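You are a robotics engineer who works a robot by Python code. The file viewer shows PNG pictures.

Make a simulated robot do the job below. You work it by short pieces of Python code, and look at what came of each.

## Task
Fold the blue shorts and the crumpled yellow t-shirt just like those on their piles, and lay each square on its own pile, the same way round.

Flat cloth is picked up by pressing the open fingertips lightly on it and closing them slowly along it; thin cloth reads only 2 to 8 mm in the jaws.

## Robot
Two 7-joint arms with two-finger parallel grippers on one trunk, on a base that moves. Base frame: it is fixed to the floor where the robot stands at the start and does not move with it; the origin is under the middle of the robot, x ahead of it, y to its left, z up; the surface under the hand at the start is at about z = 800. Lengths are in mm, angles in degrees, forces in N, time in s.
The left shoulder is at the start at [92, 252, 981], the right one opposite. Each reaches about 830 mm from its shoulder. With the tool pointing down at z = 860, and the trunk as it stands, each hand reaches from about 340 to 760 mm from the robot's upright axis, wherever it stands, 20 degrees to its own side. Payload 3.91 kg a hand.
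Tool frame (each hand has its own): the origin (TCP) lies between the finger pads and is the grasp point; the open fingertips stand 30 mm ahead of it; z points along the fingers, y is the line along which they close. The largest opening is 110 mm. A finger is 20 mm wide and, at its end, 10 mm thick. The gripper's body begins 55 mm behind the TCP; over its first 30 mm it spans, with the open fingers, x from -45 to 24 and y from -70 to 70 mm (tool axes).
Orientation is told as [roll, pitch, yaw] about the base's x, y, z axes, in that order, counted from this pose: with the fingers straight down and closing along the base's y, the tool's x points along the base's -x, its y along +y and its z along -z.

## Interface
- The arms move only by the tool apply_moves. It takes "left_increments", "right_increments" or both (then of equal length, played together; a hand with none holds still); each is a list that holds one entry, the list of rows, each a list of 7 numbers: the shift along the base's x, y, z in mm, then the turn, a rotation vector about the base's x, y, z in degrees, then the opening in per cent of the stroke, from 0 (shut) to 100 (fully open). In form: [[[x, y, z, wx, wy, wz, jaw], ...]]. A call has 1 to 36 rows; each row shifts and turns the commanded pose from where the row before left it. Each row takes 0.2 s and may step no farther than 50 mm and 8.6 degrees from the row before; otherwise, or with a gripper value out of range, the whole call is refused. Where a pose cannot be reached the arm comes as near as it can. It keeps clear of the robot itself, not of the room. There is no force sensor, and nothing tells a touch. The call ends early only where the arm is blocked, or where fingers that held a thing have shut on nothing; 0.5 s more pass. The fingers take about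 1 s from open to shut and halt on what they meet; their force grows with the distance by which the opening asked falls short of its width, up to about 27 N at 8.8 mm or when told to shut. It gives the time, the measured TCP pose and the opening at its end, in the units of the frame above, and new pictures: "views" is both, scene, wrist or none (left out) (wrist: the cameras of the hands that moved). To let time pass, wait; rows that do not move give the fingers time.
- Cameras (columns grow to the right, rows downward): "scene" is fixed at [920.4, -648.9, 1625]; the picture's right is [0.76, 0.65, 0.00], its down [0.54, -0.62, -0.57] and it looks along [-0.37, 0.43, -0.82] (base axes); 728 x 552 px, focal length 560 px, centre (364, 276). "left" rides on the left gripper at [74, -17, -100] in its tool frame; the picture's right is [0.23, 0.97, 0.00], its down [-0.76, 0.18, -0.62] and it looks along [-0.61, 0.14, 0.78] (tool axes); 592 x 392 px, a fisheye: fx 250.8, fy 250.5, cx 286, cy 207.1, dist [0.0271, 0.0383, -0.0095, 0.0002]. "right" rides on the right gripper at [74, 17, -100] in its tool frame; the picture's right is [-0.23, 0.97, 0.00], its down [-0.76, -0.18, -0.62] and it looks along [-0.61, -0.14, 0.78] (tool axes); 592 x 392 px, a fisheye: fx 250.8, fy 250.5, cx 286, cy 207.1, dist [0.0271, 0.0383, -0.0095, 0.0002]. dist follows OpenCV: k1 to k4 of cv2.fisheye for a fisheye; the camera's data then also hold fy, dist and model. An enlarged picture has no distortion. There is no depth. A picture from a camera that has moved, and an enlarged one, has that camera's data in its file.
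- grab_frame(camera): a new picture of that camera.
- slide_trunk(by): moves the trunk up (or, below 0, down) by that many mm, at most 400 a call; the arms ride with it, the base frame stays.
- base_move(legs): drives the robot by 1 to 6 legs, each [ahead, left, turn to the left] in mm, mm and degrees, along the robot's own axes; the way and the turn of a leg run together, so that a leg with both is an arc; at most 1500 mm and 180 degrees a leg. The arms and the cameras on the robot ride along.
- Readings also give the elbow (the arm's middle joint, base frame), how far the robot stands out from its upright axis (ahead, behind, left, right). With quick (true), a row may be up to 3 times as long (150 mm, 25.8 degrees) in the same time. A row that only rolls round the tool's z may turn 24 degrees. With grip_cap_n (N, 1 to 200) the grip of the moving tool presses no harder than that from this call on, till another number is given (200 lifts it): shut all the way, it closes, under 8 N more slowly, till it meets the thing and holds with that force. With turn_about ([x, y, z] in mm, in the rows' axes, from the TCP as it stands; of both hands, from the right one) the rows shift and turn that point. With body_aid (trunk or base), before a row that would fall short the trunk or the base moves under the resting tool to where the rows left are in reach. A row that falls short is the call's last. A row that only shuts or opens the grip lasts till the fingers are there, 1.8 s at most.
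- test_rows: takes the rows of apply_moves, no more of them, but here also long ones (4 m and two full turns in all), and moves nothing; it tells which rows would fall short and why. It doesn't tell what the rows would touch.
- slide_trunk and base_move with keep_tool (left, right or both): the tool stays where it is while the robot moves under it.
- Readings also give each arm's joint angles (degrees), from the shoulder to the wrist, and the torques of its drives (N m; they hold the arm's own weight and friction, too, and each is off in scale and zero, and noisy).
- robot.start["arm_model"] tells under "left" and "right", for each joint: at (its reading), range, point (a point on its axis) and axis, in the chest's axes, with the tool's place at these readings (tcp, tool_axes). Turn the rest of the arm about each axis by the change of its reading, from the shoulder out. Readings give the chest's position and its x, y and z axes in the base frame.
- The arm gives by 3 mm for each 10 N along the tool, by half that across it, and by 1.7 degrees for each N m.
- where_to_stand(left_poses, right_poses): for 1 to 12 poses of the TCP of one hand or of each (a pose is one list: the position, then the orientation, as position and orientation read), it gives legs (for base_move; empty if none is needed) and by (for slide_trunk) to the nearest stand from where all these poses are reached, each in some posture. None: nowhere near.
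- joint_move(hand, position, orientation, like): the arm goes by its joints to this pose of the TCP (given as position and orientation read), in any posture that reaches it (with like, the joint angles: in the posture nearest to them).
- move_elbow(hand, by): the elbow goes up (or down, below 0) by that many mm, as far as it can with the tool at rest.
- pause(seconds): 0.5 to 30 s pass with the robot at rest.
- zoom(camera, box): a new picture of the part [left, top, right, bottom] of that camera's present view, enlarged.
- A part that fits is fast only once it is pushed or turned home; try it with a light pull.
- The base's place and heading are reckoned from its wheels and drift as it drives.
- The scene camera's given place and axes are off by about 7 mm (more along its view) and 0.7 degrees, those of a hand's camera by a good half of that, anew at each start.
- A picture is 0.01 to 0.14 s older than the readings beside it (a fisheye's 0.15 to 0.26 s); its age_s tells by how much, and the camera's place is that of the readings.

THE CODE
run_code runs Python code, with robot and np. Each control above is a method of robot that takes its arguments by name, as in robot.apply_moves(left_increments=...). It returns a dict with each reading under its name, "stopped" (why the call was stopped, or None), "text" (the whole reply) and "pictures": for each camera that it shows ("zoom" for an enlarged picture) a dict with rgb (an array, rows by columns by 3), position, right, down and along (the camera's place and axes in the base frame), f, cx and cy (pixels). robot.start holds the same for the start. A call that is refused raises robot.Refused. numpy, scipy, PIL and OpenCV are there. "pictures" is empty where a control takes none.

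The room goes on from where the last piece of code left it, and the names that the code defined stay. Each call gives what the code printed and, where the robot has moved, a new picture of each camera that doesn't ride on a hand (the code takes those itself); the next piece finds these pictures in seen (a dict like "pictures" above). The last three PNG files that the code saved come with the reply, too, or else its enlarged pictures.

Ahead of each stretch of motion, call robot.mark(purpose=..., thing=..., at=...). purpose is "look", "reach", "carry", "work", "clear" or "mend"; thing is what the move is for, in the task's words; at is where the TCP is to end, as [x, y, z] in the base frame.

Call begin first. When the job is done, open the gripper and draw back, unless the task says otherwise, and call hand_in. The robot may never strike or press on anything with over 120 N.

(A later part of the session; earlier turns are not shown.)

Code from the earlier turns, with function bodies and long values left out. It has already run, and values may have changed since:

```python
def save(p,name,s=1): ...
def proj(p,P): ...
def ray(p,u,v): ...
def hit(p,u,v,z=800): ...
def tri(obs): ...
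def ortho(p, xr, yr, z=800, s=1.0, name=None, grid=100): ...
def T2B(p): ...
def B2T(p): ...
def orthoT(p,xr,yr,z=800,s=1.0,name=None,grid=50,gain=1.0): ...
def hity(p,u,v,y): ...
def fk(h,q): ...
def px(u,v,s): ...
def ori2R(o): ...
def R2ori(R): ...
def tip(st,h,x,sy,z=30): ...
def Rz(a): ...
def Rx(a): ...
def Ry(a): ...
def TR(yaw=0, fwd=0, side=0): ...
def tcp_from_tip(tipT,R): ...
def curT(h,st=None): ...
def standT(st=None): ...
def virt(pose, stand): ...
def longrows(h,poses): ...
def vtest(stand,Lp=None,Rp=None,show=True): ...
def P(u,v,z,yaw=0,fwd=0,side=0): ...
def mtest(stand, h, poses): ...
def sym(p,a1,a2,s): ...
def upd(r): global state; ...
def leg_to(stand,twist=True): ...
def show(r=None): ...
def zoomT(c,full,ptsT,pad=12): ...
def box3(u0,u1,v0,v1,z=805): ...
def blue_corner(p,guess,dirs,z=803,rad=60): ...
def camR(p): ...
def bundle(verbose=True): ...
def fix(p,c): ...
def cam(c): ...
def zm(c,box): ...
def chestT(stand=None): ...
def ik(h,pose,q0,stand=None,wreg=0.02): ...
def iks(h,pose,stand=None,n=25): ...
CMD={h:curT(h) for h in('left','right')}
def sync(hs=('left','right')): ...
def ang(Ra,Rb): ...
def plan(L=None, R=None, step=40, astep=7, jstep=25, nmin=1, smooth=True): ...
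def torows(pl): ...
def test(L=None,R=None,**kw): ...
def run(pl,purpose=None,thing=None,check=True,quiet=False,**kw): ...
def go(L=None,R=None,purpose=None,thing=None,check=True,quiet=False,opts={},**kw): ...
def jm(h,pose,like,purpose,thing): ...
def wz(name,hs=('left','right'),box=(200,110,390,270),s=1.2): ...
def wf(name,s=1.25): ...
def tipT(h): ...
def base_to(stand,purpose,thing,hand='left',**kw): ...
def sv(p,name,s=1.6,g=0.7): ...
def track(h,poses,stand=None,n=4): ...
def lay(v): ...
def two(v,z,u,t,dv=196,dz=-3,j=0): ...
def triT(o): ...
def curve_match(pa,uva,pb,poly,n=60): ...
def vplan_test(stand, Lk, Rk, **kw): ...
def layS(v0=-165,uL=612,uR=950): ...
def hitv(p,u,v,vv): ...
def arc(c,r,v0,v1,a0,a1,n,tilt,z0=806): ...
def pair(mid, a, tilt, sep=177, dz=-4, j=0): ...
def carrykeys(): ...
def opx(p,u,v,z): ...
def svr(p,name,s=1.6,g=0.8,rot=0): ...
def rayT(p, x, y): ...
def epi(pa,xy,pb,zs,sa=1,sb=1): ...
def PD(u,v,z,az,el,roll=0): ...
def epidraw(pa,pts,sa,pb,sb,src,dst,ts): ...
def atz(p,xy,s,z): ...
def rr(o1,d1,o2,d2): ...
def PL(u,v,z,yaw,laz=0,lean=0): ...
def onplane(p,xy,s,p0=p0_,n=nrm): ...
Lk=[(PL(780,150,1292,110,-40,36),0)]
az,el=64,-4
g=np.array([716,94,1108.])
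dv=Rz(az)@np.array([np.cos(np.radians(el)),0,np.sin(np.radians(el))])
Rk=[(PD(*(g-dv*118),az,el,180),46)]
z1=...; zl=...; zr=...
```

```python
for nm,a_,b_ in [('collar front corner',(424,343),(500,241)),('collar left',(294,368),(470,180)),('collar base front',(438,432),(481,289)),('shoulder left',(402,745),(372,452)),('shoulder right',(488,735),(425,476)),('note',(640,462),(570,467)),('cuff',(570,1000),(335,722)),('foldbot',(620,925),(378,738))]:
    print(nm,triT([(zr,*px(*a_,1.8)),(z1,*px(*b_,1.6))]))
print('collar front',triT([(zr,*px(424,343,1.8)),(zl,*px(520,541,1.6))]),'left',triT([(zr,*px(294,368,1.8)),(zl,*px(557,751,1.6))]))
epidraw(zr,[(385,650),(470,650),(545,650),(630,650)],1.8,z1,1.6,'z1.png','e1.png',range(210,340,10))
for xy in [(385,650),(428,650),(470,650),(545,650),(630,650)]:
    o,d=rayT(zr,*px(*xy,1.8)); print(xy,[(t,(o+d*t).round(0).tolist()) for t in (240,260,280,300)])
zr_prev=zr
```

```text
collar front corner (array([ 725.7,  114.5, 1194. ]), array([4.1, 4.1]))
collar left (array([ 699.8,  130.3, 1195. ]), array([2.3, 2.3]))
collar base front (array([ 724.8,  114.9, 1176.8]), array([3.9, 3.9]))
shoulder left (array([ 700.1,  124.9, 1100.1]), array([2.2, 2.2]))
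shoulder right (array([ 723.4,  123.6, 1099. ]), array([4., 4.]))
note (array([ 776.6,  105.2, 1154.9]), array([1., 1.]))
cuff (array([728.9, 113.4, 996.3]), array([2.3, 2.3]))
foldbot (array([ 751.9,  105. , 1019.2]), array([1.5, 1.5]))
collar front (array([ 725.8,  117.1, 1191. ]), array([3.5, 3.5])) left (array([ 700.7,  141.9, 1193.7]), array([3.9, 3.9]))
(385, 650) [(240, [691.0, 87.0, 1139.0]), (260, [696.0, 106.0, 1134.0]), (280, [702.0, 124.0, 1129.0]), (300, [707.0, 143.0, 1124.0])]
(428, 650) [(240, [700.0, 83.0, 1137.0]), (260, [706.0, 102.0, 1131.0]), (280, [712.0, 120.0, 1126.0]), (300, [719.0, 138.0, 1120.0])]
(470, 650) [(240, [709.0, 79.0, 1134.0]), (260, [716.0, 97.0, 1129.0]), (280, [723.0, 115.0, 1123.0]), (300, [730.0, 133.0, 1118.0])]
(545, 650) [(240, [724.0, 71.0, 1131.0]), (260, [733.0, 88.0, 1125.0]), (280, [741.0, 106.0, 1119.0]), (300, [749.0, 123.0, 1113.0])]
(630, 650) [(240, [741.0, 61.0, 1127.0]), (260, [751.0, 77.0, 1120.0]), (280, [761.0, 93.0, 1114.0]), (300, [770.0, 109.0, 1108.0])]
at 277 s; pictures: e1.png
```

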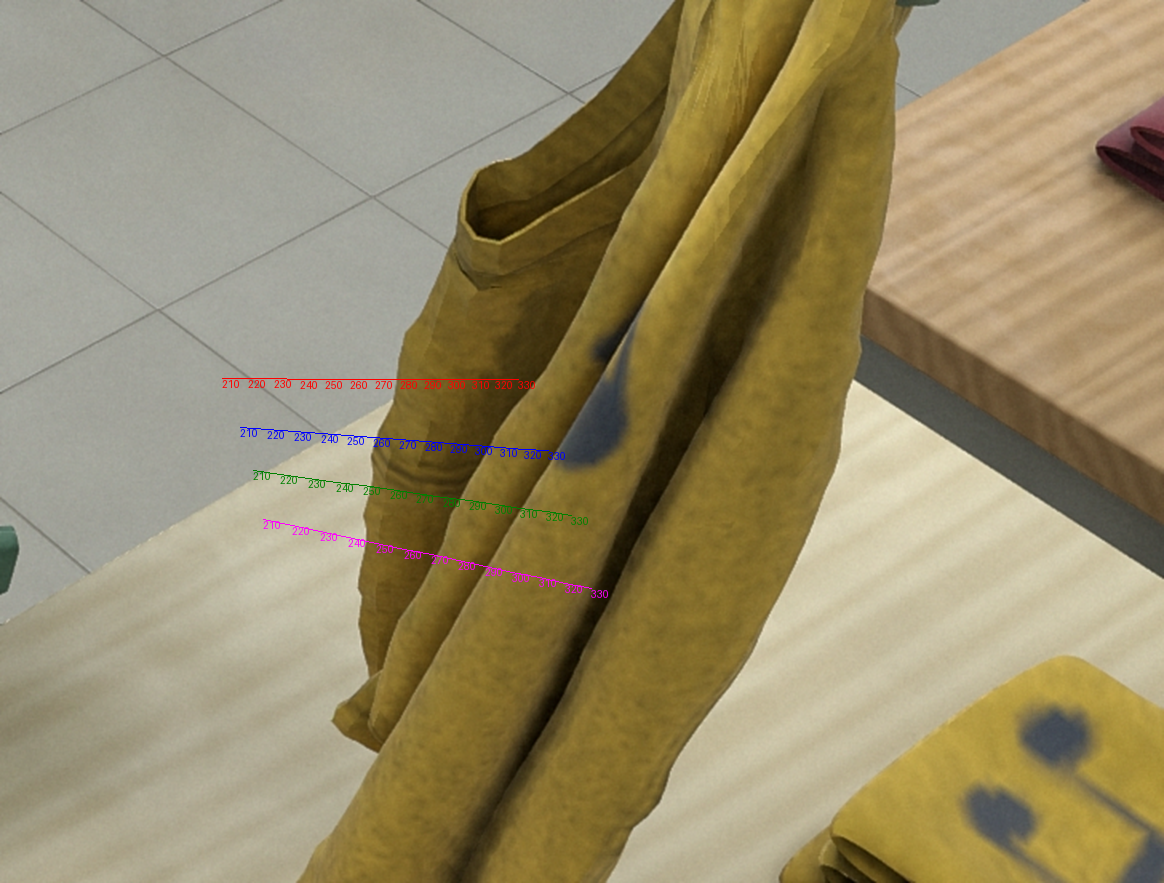

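```python
go(R=[(PD(684,70,1121,62,-2,180),40),(PD(718,138,1121,62,-2,180),40)],purpose='reach',thing='yellow t-shirt (second shoulder)',step=30)
zr=zm('right',(185,30,405,250)); sv(zr,'zr.png',1.7,0.9)
z1=zm('scene',(490,30,690,240)); sv(z1,'z1.png',1.6,1.0)
```

```text
279.1 right tip [ 718.   138.2 1120.2] err [-0.1  0.3 -0.6] 0.3 w 39.8 q [122.5, 42.1, -108.6, 125.2, 149.2, 23.2, 122.2] tq [9.84, -0.84, 8.17, -0.69]
at 279 s; pictures: scene, zr.png, z1.png
```

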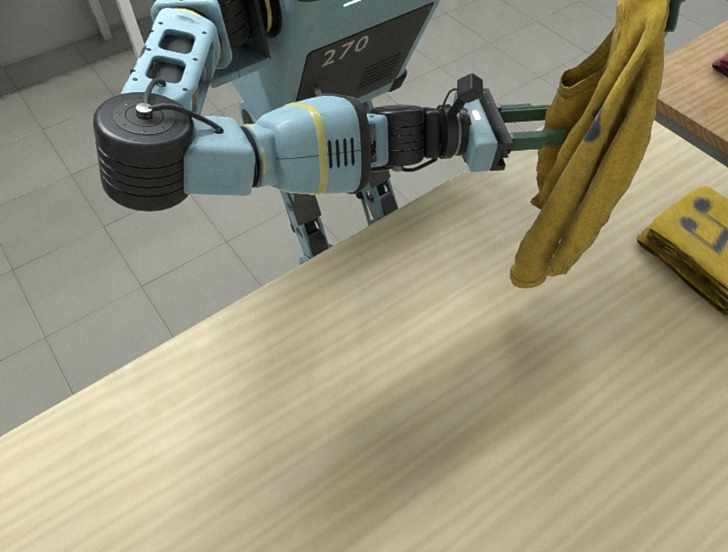

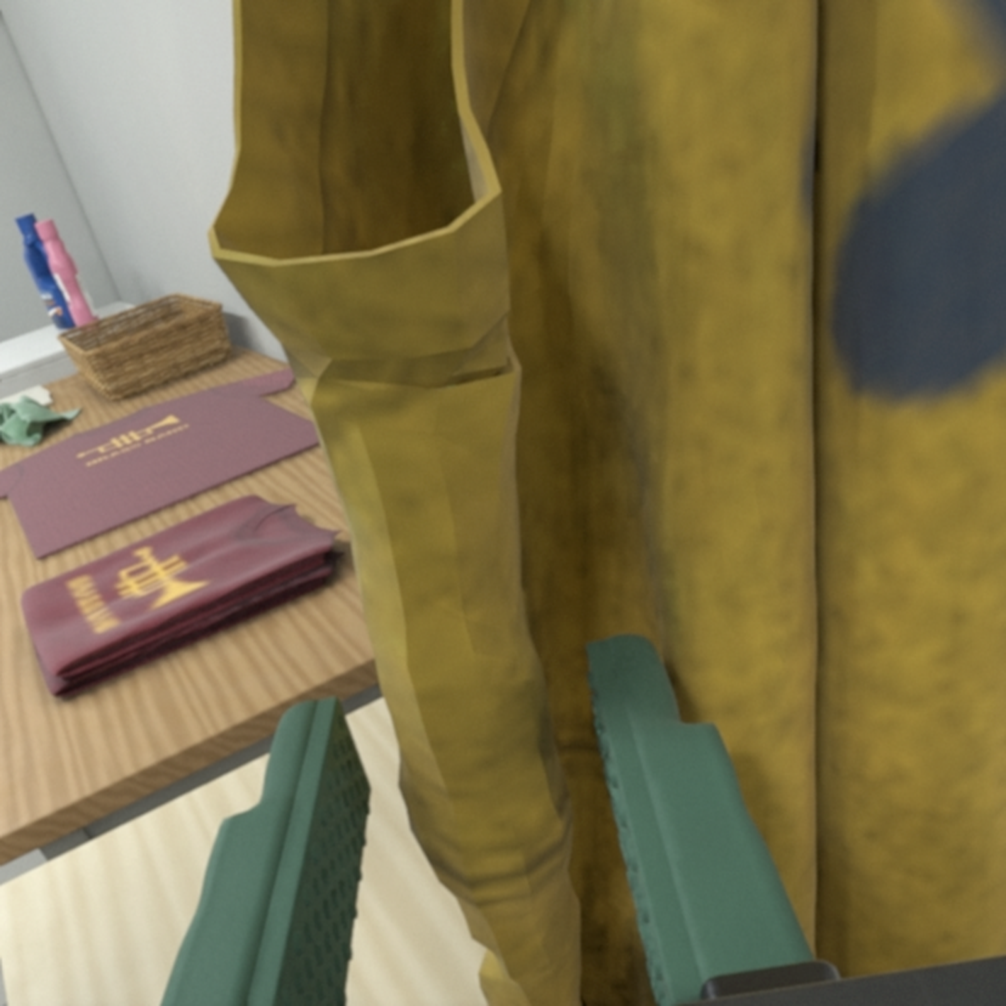

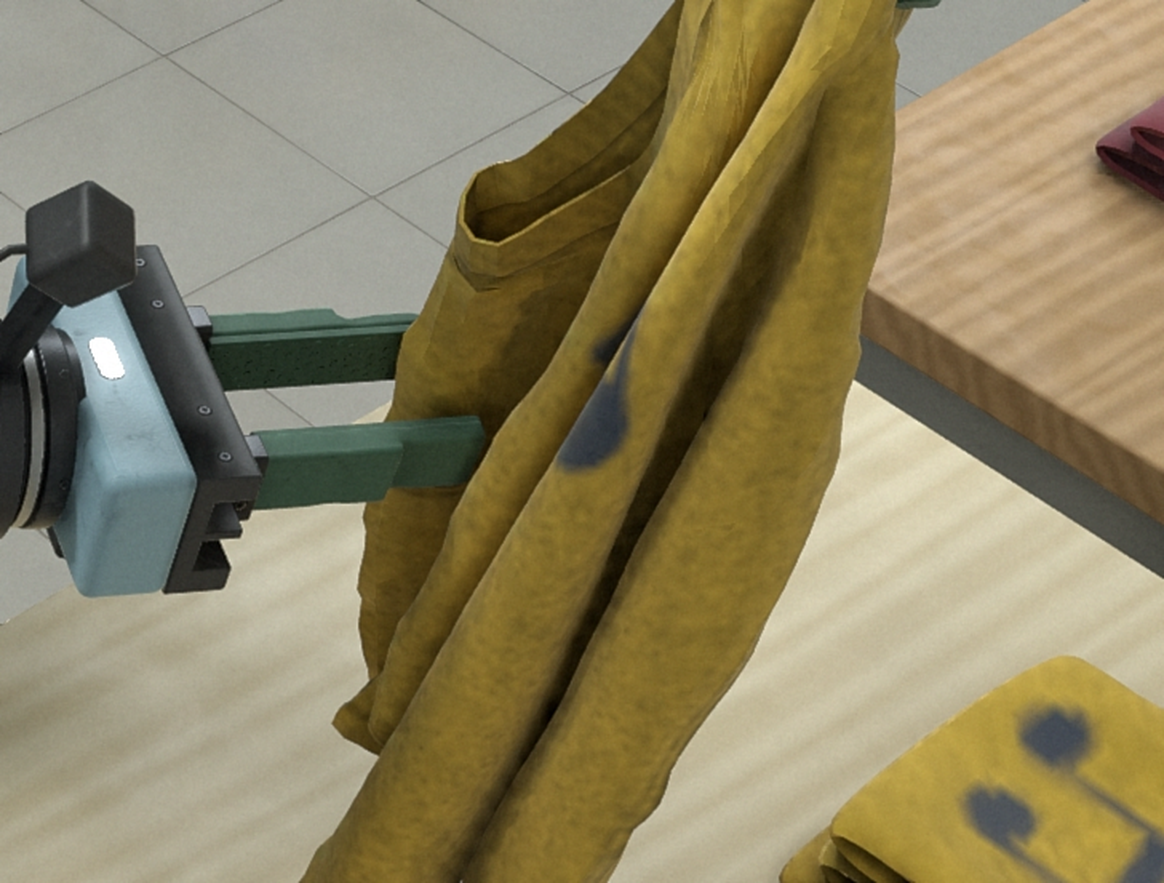

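```python
p_,R_=curT('right')
for a_,b_ in [((402,745),(402,790)),((488,735),(570,810)),((294,368),(210,236)),((438,432),(520,370))]:
    X,e_=triT([(zr_prev,*px(*a_,1.8)),(zr,*px(*b_,1.7))]); print(X,e_,(R_.T@(X-p_)).round(1))
go(R=[(PD(722,145,1121,62,-2,180),28),(PD(722,145,1121,62,-2,180),0)],purpose='work',thing='yellow t-shirt (second shoulder)',jstep=60,nmin=2,smooth=False)
zr=zm('right',(185,30,405,250)); sv(zr,'zr.png',1.4,0.9)
z1=zm('scene',(490,30,690,240)); sv(z1,'z1.png',1.4,1.0)
```

```text
[ 713.1  177.3 1082.1] [0.8 0.8] [-36.9 -22.7  63.6]
[ 731.8  137.  1089.6] [0.6 0.6] [-30.4  12.8  36.6]
[ 701.7  132.9 1193.4] [0.4 0.4] [ 72.6 -12.   14.8]
[ 728.4  118.3 1173. ] [0.4 0.4] [52.3 18.5 15.3]
280.2 right tip [ 722.3  145.1 1120.6] err [ 0.2  0.2 -0.3] 0.2 w 2.4 q [122.3, 40.7, -108.4, 123.9, 149.6, 23.3, 122.2] tq [10.36, 0.26, 8.03, -0.3]
at 281 s; pictures: scene, zr.png, z1.png
```

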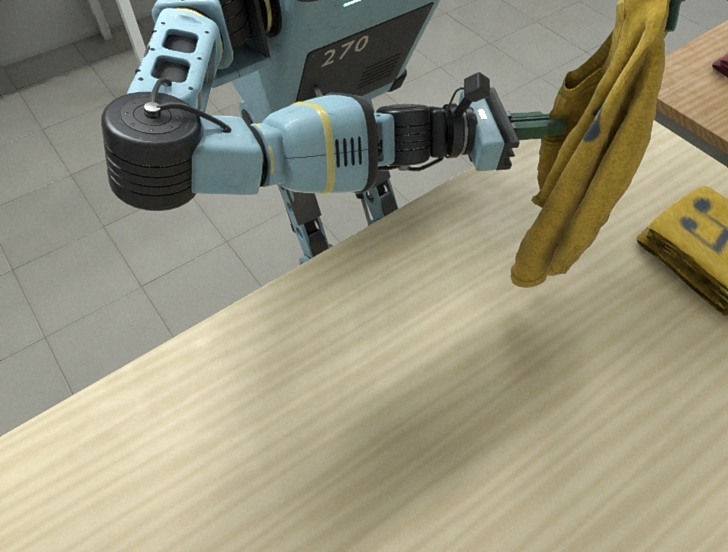

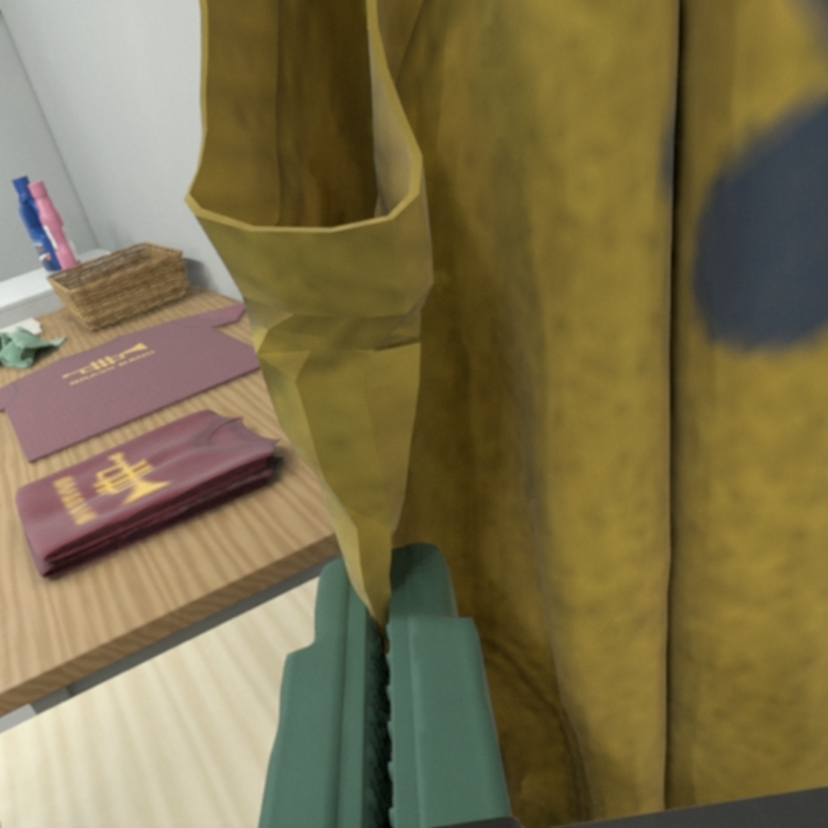

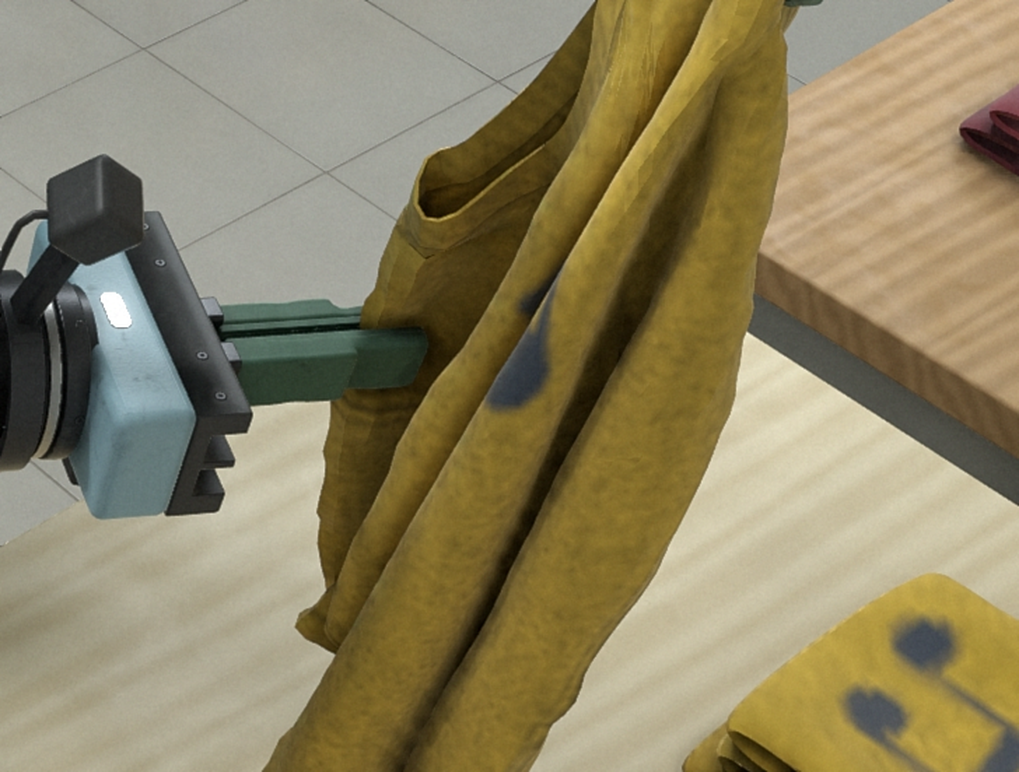

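```python
LA=[(PL(770,150,1285,106,-42,36),0),(PL(735,135,1265,106,-45,34),0),(PL(670,90,1245,120,-50,34),0)]
RA=[(PL(730,30,1160,-108,66,66),0),(PL(750,-58,1222,-86,68,42),0),(PL(777,-96,1245,-60,62,28),0)]
print(ang(PL(0,0,0,-118,62,88)[1],CMD['right'][1]))
test(L=LA,R=RA)
st=(315,100,0)
def lay(uc,sep,v0,v1):
    a_,b_=uc-sep/2,uc+sep/2
    Lk=[(PL(a_+60,v0+200,1240,150,-65,36),0),(PL(a_+10,v0+50,1235,172,-75,40),0),(PL(a_,v0,1215,180,-78,40),0),(PL(a_,v0+150,1075,180,-85,36),0),(PL(a_,v0+300,925,180,-90,34),0),(PL(a_,v1,830,180,-90,32),0)]
    Rk=[(PL(b_+25,v0+92,1240,-30,45,22),0),(PL(b_+8,v0+20,1235,-8,15,16),0),(PL(b_,v0,1215,0,0,14),0),(PL(b_,v0+150,1075,0,-30,12),0),(PL(b_,v0+300,925,0,-55,18),0),(PL(b_,v1,830,0,-60,24),0)]
    return Lk,Rk
Lk,Rk=lay(730,224,-230,190)
track('left',[k[0] for k in LA]); track('right',[k[0] for k in RA])
r=vtest(st,[virt(k[0],standT()) for k in []] or [k[0] for k in Lk],[k[0] for k in Rk]) if False else None
kw=dict(left_increments=[longrows('left',[k[0] for k in LA]+[virt(k[0],st) for k in Lk])],right_increments=[longrows('right',[k[0] for k in RA]+[virt(k[0],st) for k in Rk])])
print(robot.test_rows(**kw)['text'])
```

```text
1.4072830301947897e-14
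14 rows: every row is in reach
   left 0.0 [125.  20. -52.  87. -97. 100.  -6.] elbow [ 593.  449. 1254.]
   left 0.0 [123.  20. -52.  94. -95. 101.   1.] elbow [ 595.  449. 1245.]
   left 0.0 [122.  16. -52. 105. -94. 101.  29.] elbow [ 602.  428. 1238.]
   right 0.0 [ 157.   51. -130.  119.  157.  -13.  126.] elbow [ 457. -386. 1317.]
   right 0.0 [ 169.   45. -131.   97.  150.  -55.  116.] elbow [ 437. -363. 1367.]
   right 0.0 [ 167.   38. -128.   81.  143.  -73.   91.] elbow [ 460. -328. 1384.]
left hand would fall short: row 6, 7 (row 6: the arm would meet the robot's body; short by 52.0 mm and 8.0 degrees; another posture of the arm reaches the last pose; with body_aid the robot looks for a place from which the rows are in reach)
right hand would fall short: row 9 (row 9: the arm would meet the robot's body; short by 44.0 mm and 2.0 degrees; no clear posture reaches the last pose from here; it does with the base 100.0 mm ahead and 0.0 to the left; it does with the tool turned by [14.0, -3.0, 3.0] degrees about the base axes; with body_aid the robot looks for a place from which the rows are in reach)
at 281 s; pictures: scene
```

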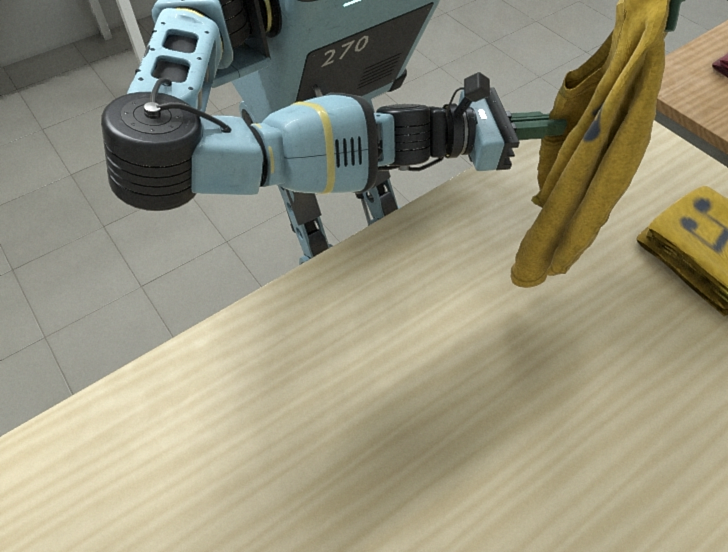

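```python
def lay(uc,sep,v0,v1,l0=50,laz=-70,rl=12,raz=-30):
    a_,b_=uc-sep/2,uc+sep/2; dv=v1-v0
    Lk=[(PL(a_+40,v0+150,1240,155,-62,40),0),(PL(a_,v0,1212,180,laz,l0),0),(PL(a_,v0+dv*.35,1080,180,-75,40),0),(PL(a_,v0+dv*.7,935,180,-85,32),0),(PL(a_,v1,812,180,-90,25),0)]
    Rk=[(PL(b_+18,v0+55,1240,-25,45,22),0),(PL(b_,v0,1212,0,10,14),0),(PL(b_,v0+dv*.35,1080,0,0,10),0),(PL(b_,v0+dv*.7,935,0,-15,10),0),(PL(b_,v1,812,0,raz,rl),0)]
    return Lk,Rk
def vt(st,Lk,Rk,pre=True):
    kw=dict(left_increments=[longrows('left',([k[0] for k in LA] if pre else [])+[virt(k[0],st) for k in Lk])],right_increments=[longrows('right',([k[0] for k in RA] if pre else [])+[virt(k[0],st) for k in Rk])])
    t=robot.test_rows(**kw)['text']; import re
    return 'OK' if 'every row is in reach' in t else ' | '.join(x[:5]+' '+x[x.find('row'):][:95] for x in t.split('\n'))
for su in (250,290):
  for uc in (730,760):
    for y0 in (-330,-290):
        st=(su,0,0); Lk,Rk=lay(uc,224,y0,y0+420,l0=55,laz=-60,rl=16,raz=-20); print(su,uc,y0,vt(st,Lk,Rk))
```

```text
250 730 -330 left  row 5 (row 5: the arm would meet the robot's body; short by 35.0 mm and 6.0 degrees; another po | right row 8 (row 8: the arm would meet the robot's body; short by 8.0 mm and 0.0 degrees; another pos
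250 730 -290 right row 8 (row 8: the arm would meet the robot's body; short by 58.0 mm and 2.0 degrees; no clear p
250 760 -330 left  row 5 (row 5: the arm would meet the robot's body; short by 47.0 mm and 9.0 degrees; another po | right row 8 (row 8: the arm would meet the robot's body; short by 36.0 mm and 1.0 degrees; the last p
250 760 -290 right row 8 (row 8: the arm would meet the robot's body; short by 89.0 mm and 4.0 degrees; no clear p
290 730 -330 left  row 5, 6 (row 5: the arm would meet the robot's body; short by 35.0 mm and 6.0 degrees; another
290 730 -290 right row 8 (row 8: the arm would meet the robot's body; short by 33.0 mm and 1.0 degrees; the last p
290 760 -330 left  row 5 (row 5: the arm would meet the robot's body; short by 35.0 mm and 6.0 degrees; another po
290 760 -290 right row 8 (row 8: the arm would meet the robot's body; short by 51.0 mm and 2.0 degrees; no clear p
at 281 s; pictures: scene
```

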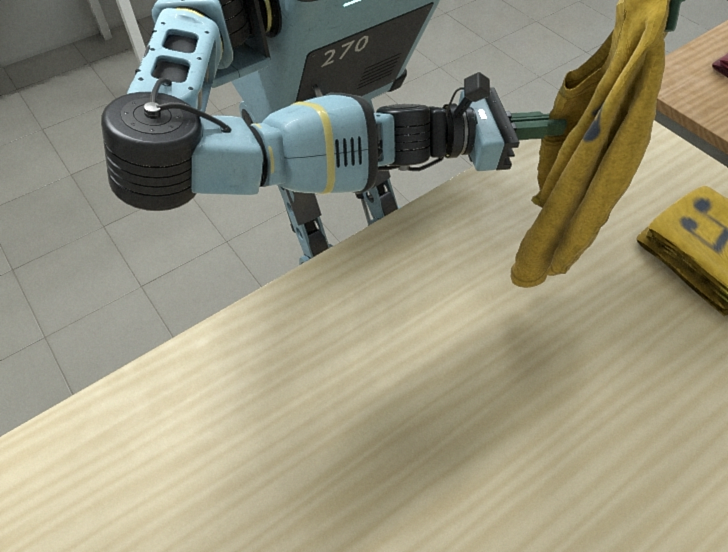

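```python
go(L=LA,R=RA,astep=6,purpose='work',thing='yellow t-shirt (spread it by the shoulders)')
S1=cam('scene'); sv(S1,'s1.png',1.6,0.85)
wf('w1.png')
```

```text
284.4 left tip [ 669.4   88.9 1244.1] err [-0.4 -1.1 -0.9] 0.3 w 2.7 q [124.1, 17.1, -54.4, 104.6, -91.6, 98.4, 28.6] tq [15.22, 1.41, 8.04, -2.07]
284.4 right tip [ 777.4  -95.9 1244.4] err [ 0.4  0.1 -0.6] 0.1 w 2.4 q [150.6, 43.1, -99.9, 81.2, 125.1, -83.2, 101.0] tq [11.02, -3.96, 7.22, -3.13]
at 288 s; pictures: scene, s1.png, w1.png
```

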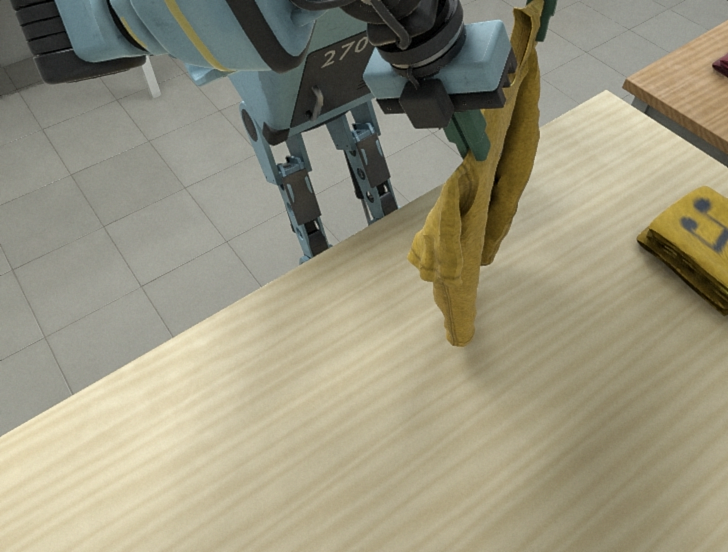

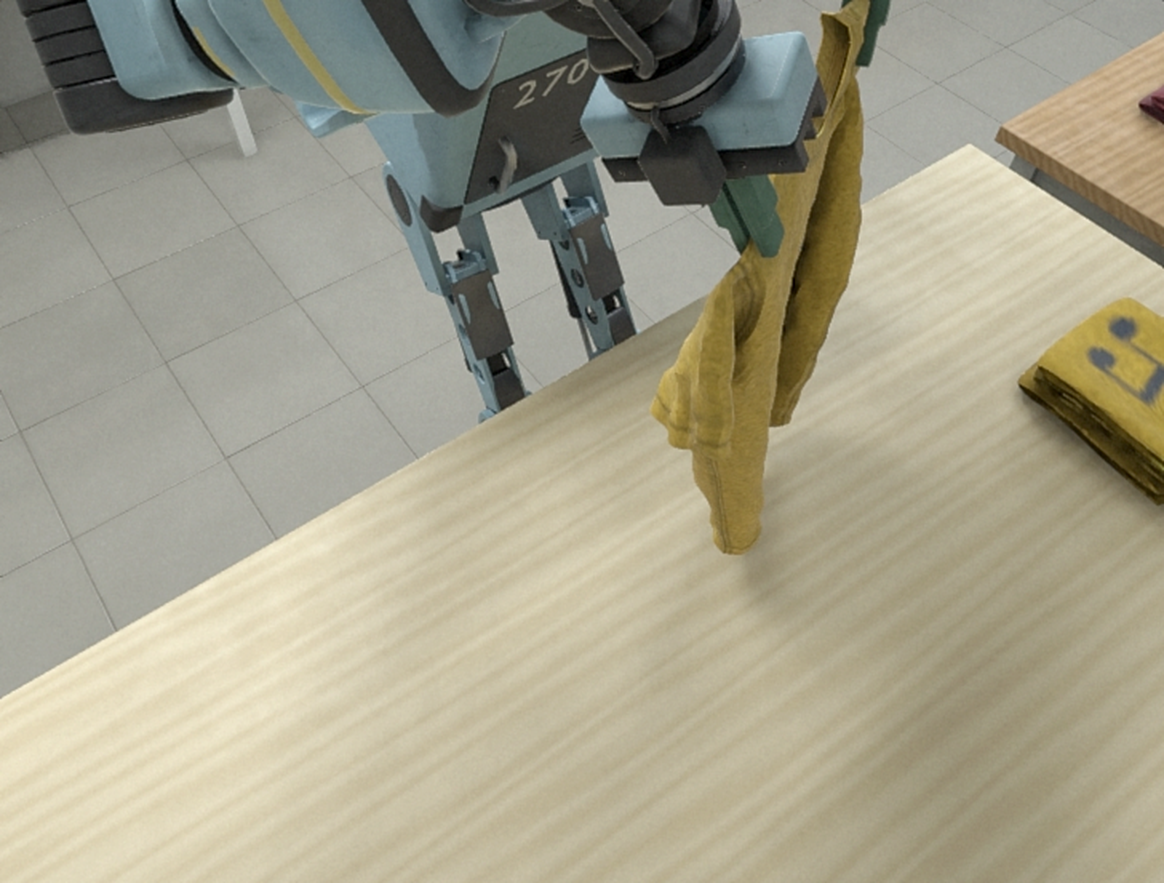

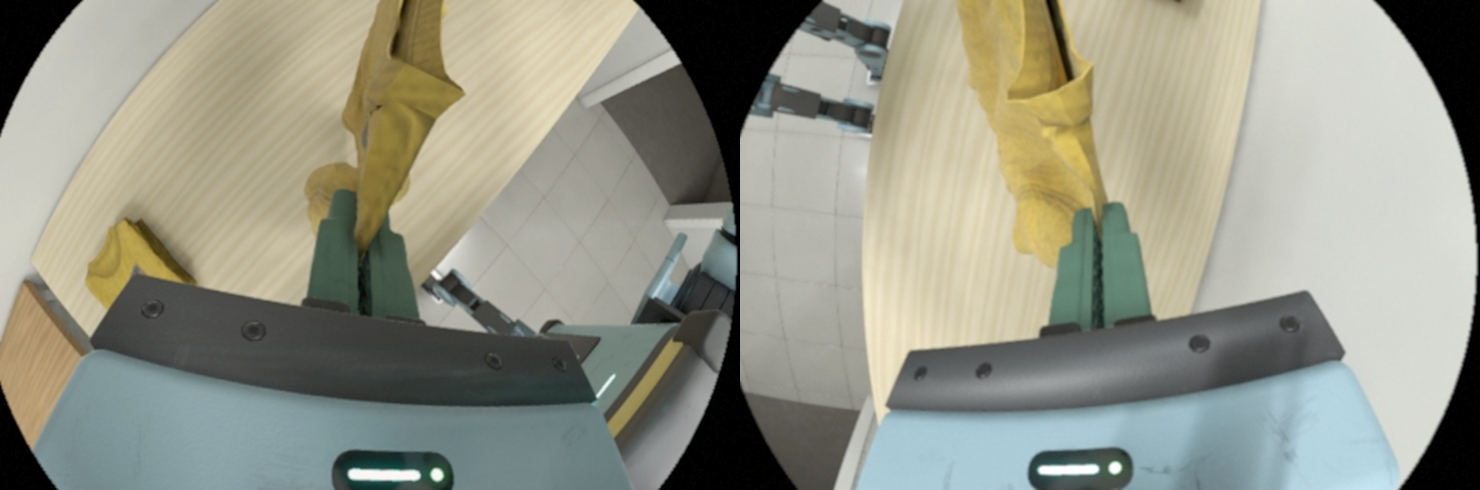

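```python
zl=zm('left',(180,0,430,120)); sv(zl,'zl.png',1.7,1.1)
zr=zm('right',(110,0,360,120)); sv(zr,'zr.png',1.7,1.1)
z1=zm('scene',(380,120,560,360)); sv(z1,'z1.png',1.6,1.0)
o,d=rayT(S1,*px(738,552,1.6)); print([(o+d*(z-o[2])/d[2]).round(0).tolist() for z in (880,860,840,820)])
o,d=rayT(S1,*px(785,425,1.6)); print([(o+d*(z-o[2])/d[2]).round(0).tolist() for z in (880,860,840,820)])
```

```text
[[811.0, -75.0, 880.0], [805.0, -66.0, 860.0], [799.0, -56.0, 840.0], [793.0, -47.0, 820.0]]
[[731.0, 62.0, 880.0], [722.0, 75.0, 860.0], [714.0, 88.0, 840.0], [706.0, 102.0, 820.0]]
at 290 s; pictures: zl.png, zr.png, z1.png
```

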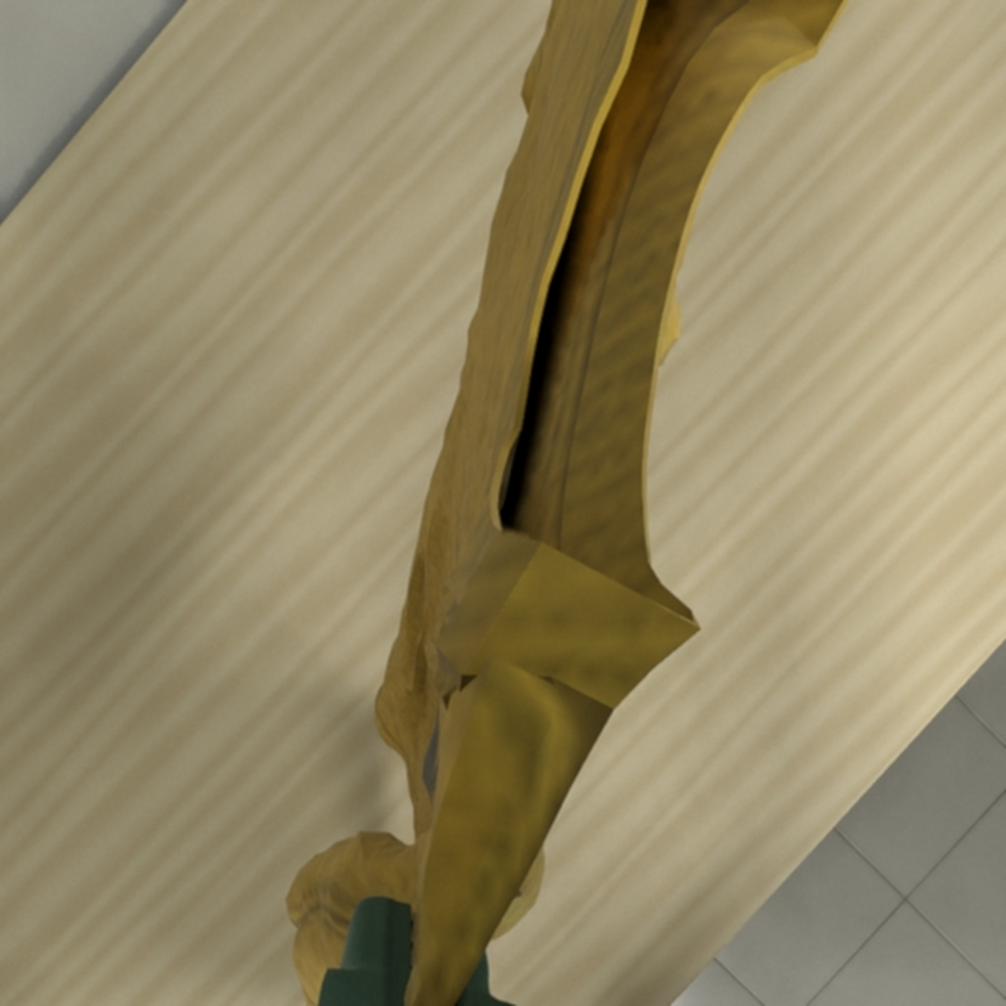

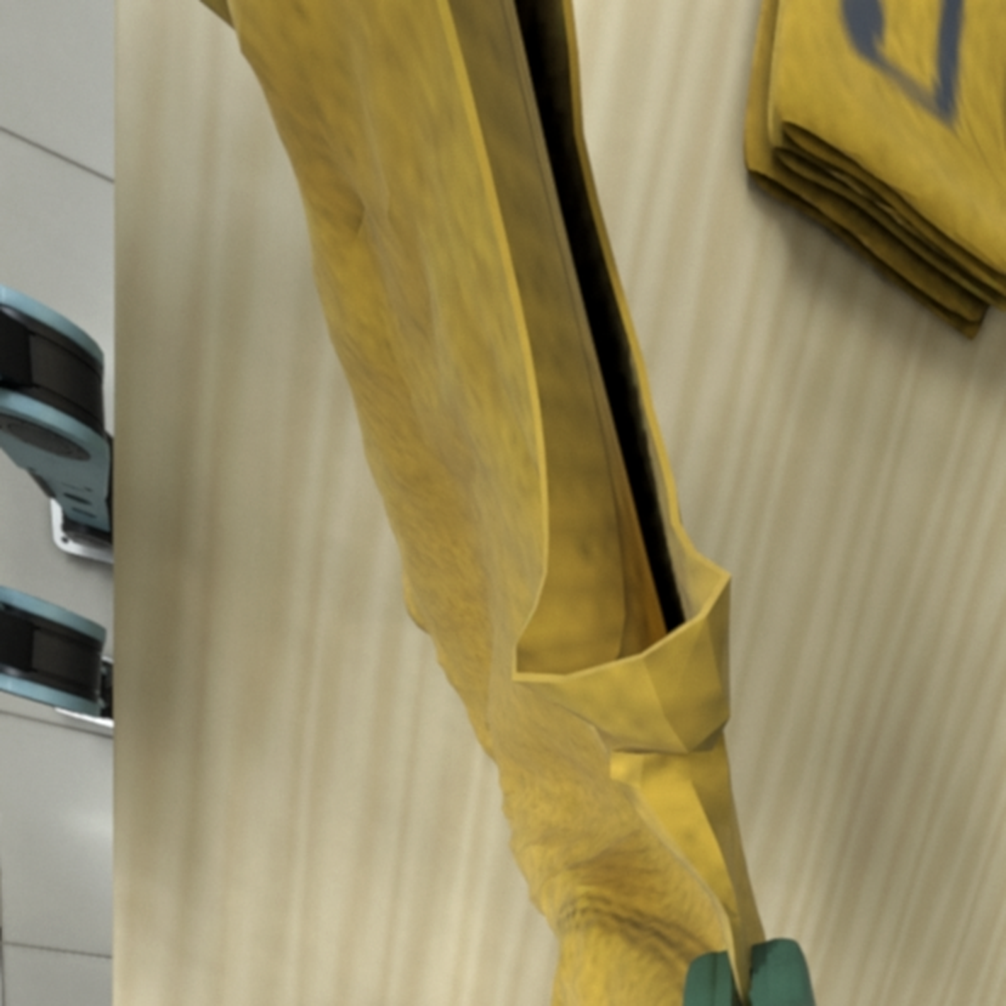

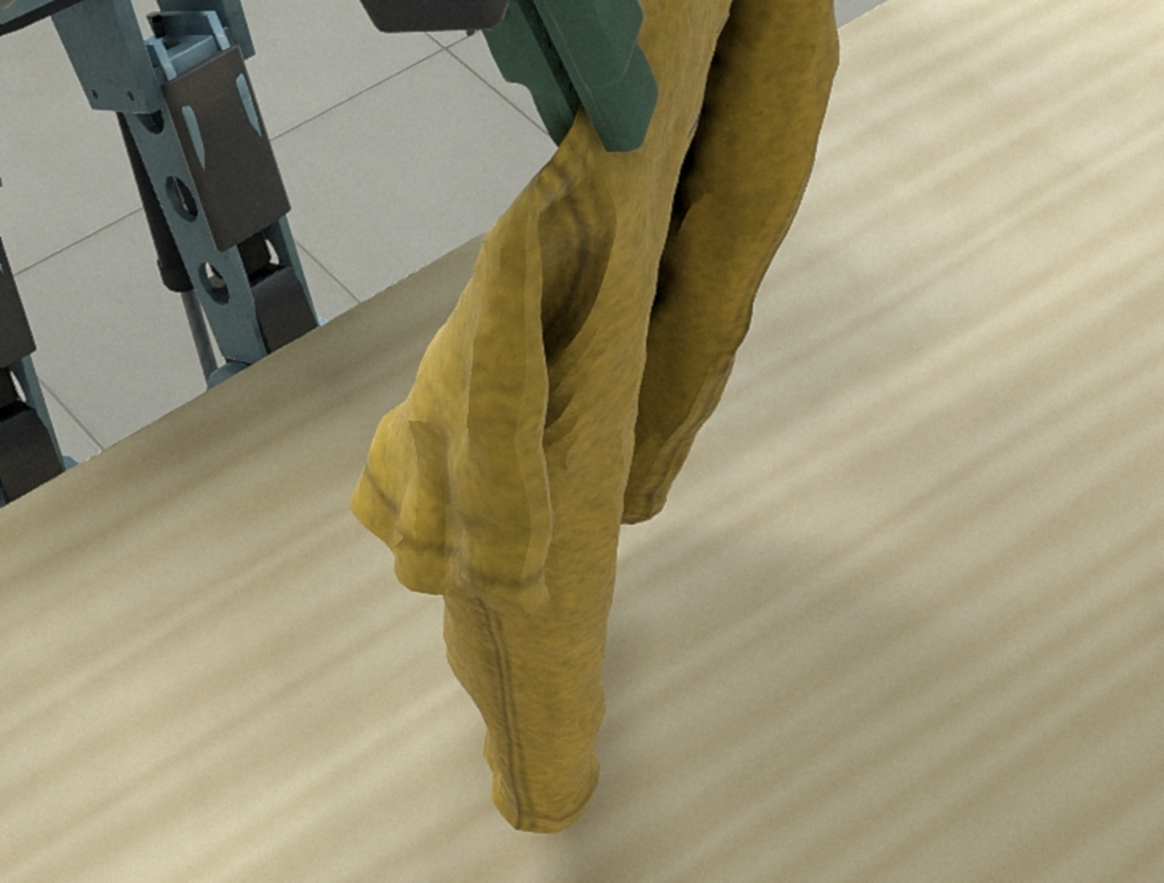

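```python
def lay(uc,sep,v0,v1,l0=50,laz=-70,rl=12,raz=-30,z0=1205):
    a_,b_=uc-sep/2,uc+sep/2; dv=v1-v0; dz=z0-812
    Lk=[(PL(a_+25,v0+150,1240,152,(laz-50)/2,(l0+34)/2),0),(PL(a_,v0,z0,180,laz,l0),0),(PL(a_,v0+dv*.35,z0-dz*.33,180,min(laz,-100),42),0),(PL(a_,v0+dv*.7,z0-dz*.68,180,-115,34),0),(PL(a_,v1,812,180,-120,30),0)]
    Rk=[(PL(b_+2,v0+52,1240,-27,45,22),0),(PL(b_,v0,z0,0,10,14),0),(PL(b_,v0+dv*.35,z0-dz*.33,0,0,10),0),(PL(b_,v0+dv*.7,z0-dz*.68,0,-15,10),0),(PL(b_,v1,812,0,raz,rl),0)]
    return Lk,Rk
for su,uc in ((280,740),(300,740)):
  for laz,l0 in ((-70,50),(-90,50),(-105,50),(-90,62),(-105,62)):
    for y0 in (-330,-300):
        st=(su,0,0); Lk,Rk=lay(uc,215,y0,90,l0=l0,laz=laz,rl=16,raz=-20); print(su,uc,laz,l0,y0,vt(st,Lk,Rk,False))
```

```text
280 740 -70 50 -330 left  row 2 (row 2: the arm would meet the robot's body; short by 38.0 mm and 8.0 degrees; another po
280 740 -70 50 -300 OK
280 740 -90 50 -330 left  row 2 (row 2: the arm would meet the robot's body; short by 25.0 mm and 6.0 degrees; another po
280 740 -90 50 -300 OK
280 740 -105 50 -330 left  row 2 (row 2: the arm would meet the robot's body; short by 51.0 mm and 14.0 degrees; another p
280 740 -105 50 -300 OK
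280 740 -90 62 -330 OK
280 740 -90 62 -300 OK
280 740 -105 62 -330 OK
280 740 -105 62 -300 OK
300 740 -70 50 -330 left  row 2 (row 2: the arm would meet the robot's body; short by 37.0 mm and 8.0 degrees; another po
300 740 -70 50 -300 OK
300 740 -90 50 -330 left  row 2 (row 2: the arm would meet the robot's body; short by 28.0 mm and 7.0 degrees; another po
300 740 -90 50 -300 OK
300 740 -105 50 -330 left  row 2 (row 2: the arm would meet the robot's body; short by 31.0 mm and 8.0 degrees; another po
300 740 -105 50 -300 OK
300 740 -90 62 -330 OK
300 740 -90 62 -300 OK
300 740 -105 62 -330 OK
300 740 -105 62 -300 OK
at 290 s; pictures: scene
```

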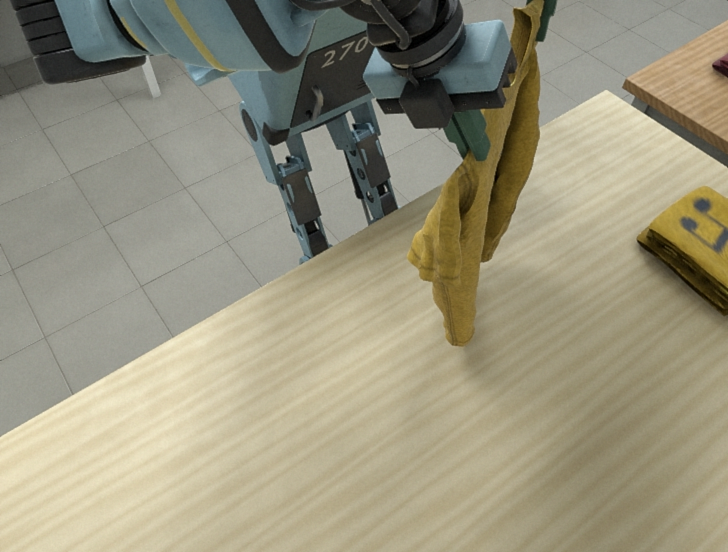

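```python
def handpts(h,pose):
    p,R=pose; pts=[]; cy=-17 if h=='left' else 17
    for x in (56,92):
        for y in (cy-18,cy+18):
            for z in (-125,-90): pts.append((x,y,z))
    for x in (-45,-10,24):
        for y in (-70,-35,0,35,70):
            for z in (-55,-85): pts.append((x,y,z))
    for z in (-110,-140,-170,-200):
        for a_ in range(0,360,45): pts.append((48*np.cos(np.radians(a_)),48*np.sin(np.radians(a_)),z))
    for x in (-70,-45):
        for y in (-22,22):
            for z in (-75,-120): pts.append((x,y,z))
    return np.array(pts)@R.T+p
def gap(pl_,pr_):
    A=handpts('left',pl_); B=handpts('right',pr_); return round(float(np.min(np.linalg.norm(A[:,None]-B[None],axis=2))))
uc,sep=742,215; a_,b_=uc-sep/2,uc+sep/2; st=(305,70,0); v0=-260; v1=160
Lk=[(PL(a_+25,v0+150,1243,152,-78,48),0),(PL(a_,v0,1240,180,-105,62),0),(PL(a_,v0+4,1200,180,-105,62),0),(PL(a_,v0+150,1072,180,-105,46),0),(PL(a_,v0+295,938,180,-102,38),0),(PL(a_,v1,816,180,-98,32),0)]
Rk=[(PL(b_+2,v0+52,1243,-27,45,20),0),(PL(b_,v0,1240,0,10,13),0),(PL(b_,v0+4,1200,0,5,11),0),(PL(b_,v0+150,1072,0,0,6),0),(PL(b_,v0+295,938,0,-30,6),0),(PL(b_,v1,812,0,-35,12),0)]
print([gap(l[0],r_[0]) for l,r_ in zip(Lk,Rk)], gap(CMD['left'],CMD['right']))
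print(vt(st,Lk,Rk,False))
```

```text
[123, 47, 50, 59, 37, 13] 147
OK
at 290 s; pictures: scene
```

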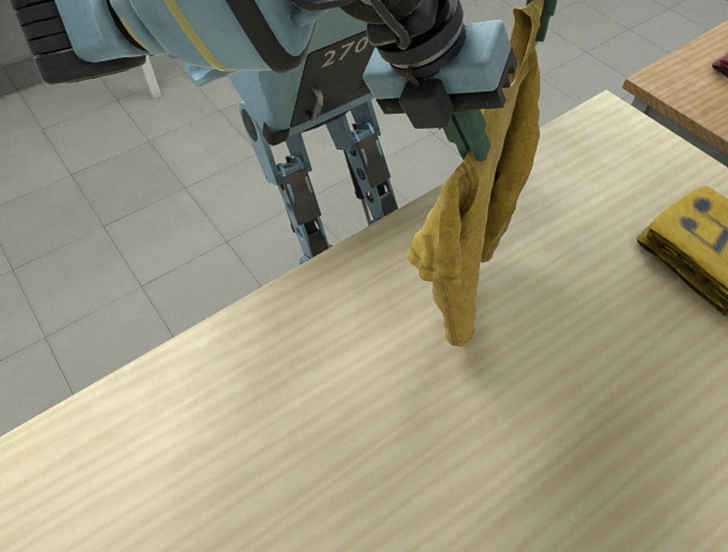

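```python
Lk=[(PL(a_+25,v0+150,1243,152,-78,48),0),(PL(a_,v0,1240,182,-102,62),0),(PL(a_,v0+4,1200,182,-102,62),0),(PL(a_,v0+150,1072,184,-102,48),0),(PL(a_,v0+295,938,186,-96,42),0),(PL(a_,v1,819,186,-88,38),0)]
Rk=[(PL(b_+2,v0+52,1243,-27,45,20),0),(PL(b_,v0,1240,2,10,13),0),(PL(b_,v0+4,1200,2,5,11),0),(PL(b_,v0+150,1072,4,0,6),0),(PL(b_,v0+295,938,6,-20,5),0),(PL(b_,v1,812,6,-30,8),0)]
print([gap(l[0],r_[0]) for l,r_ in zip(Lk,Rk)])
print(vt(st,Lk,Rk,False))
print(handpts('left',Lk[-1][0])[:,2].min())
```

```text
[123, 49, 53, 59, 66, 52]
OK
841.9588782476035
at 290 s; pictures: scene
```

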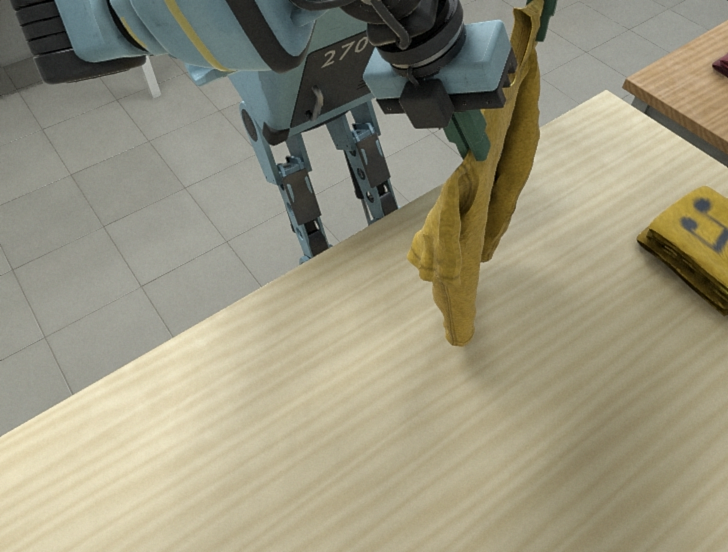

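```python
base_to(st,'carry','yellow t-shirt (to the free part of the table)')
s_=standT(); print(s_)
print(np.linalg.norm(tipT('left')-tipT('right')))
go(L=Lk[:2],R=Rk[:2],astep=6,step=32,purpose='carry',thing='yellow t-shirt (to the free part of the table)')
S1=cam('scene'); sv(S1,'s1.png',1.6,0.85)
wf('w1.png')
```

```text
t 291.8 stopped None stand [299.6  72.9  -0.4] chest [344.3, -1.6, 1177.7]
left tip [ 743.8   52.3 1244.4] ori [ -6.7  33.4 118.1] w 2.7 q [124.2, 17.1, -54.5, 104.6, -91.8, 98.4, 29.0]
right tip [ 850.9 -133.2 1244.6] ori [ 24.4  14.5 -57. ] w 2.4 q [150.5, 43.2, -100.0, 81.3, 125.1, -83.2, 101.1]
[299.63614395  72.86508931  -0.44      ]
214.15044459074156
297.7 left tip [ 635.6 -261.3 1239.2] err [ 1.1 -1.2 -0.9] 0.2 w 2.7 q [128.2, -11.8, -74.9, 77.8, -67.0, 43.1, 92.0] tq [15.4, 3.94, 8.96, -1.3]
297.7 right tip [ 850.3 -260.5 1239.6] err [ 1.  -0.4 -0.3] 0.4 w 2.4 q [151.4, 45.8, -99.2, 77.1, 107.1, -101.7, 30.2] tq [10.51, -7.07, 6.76, -2.66]
at 300 s; pictures: scene, s1.png, w1.png
```

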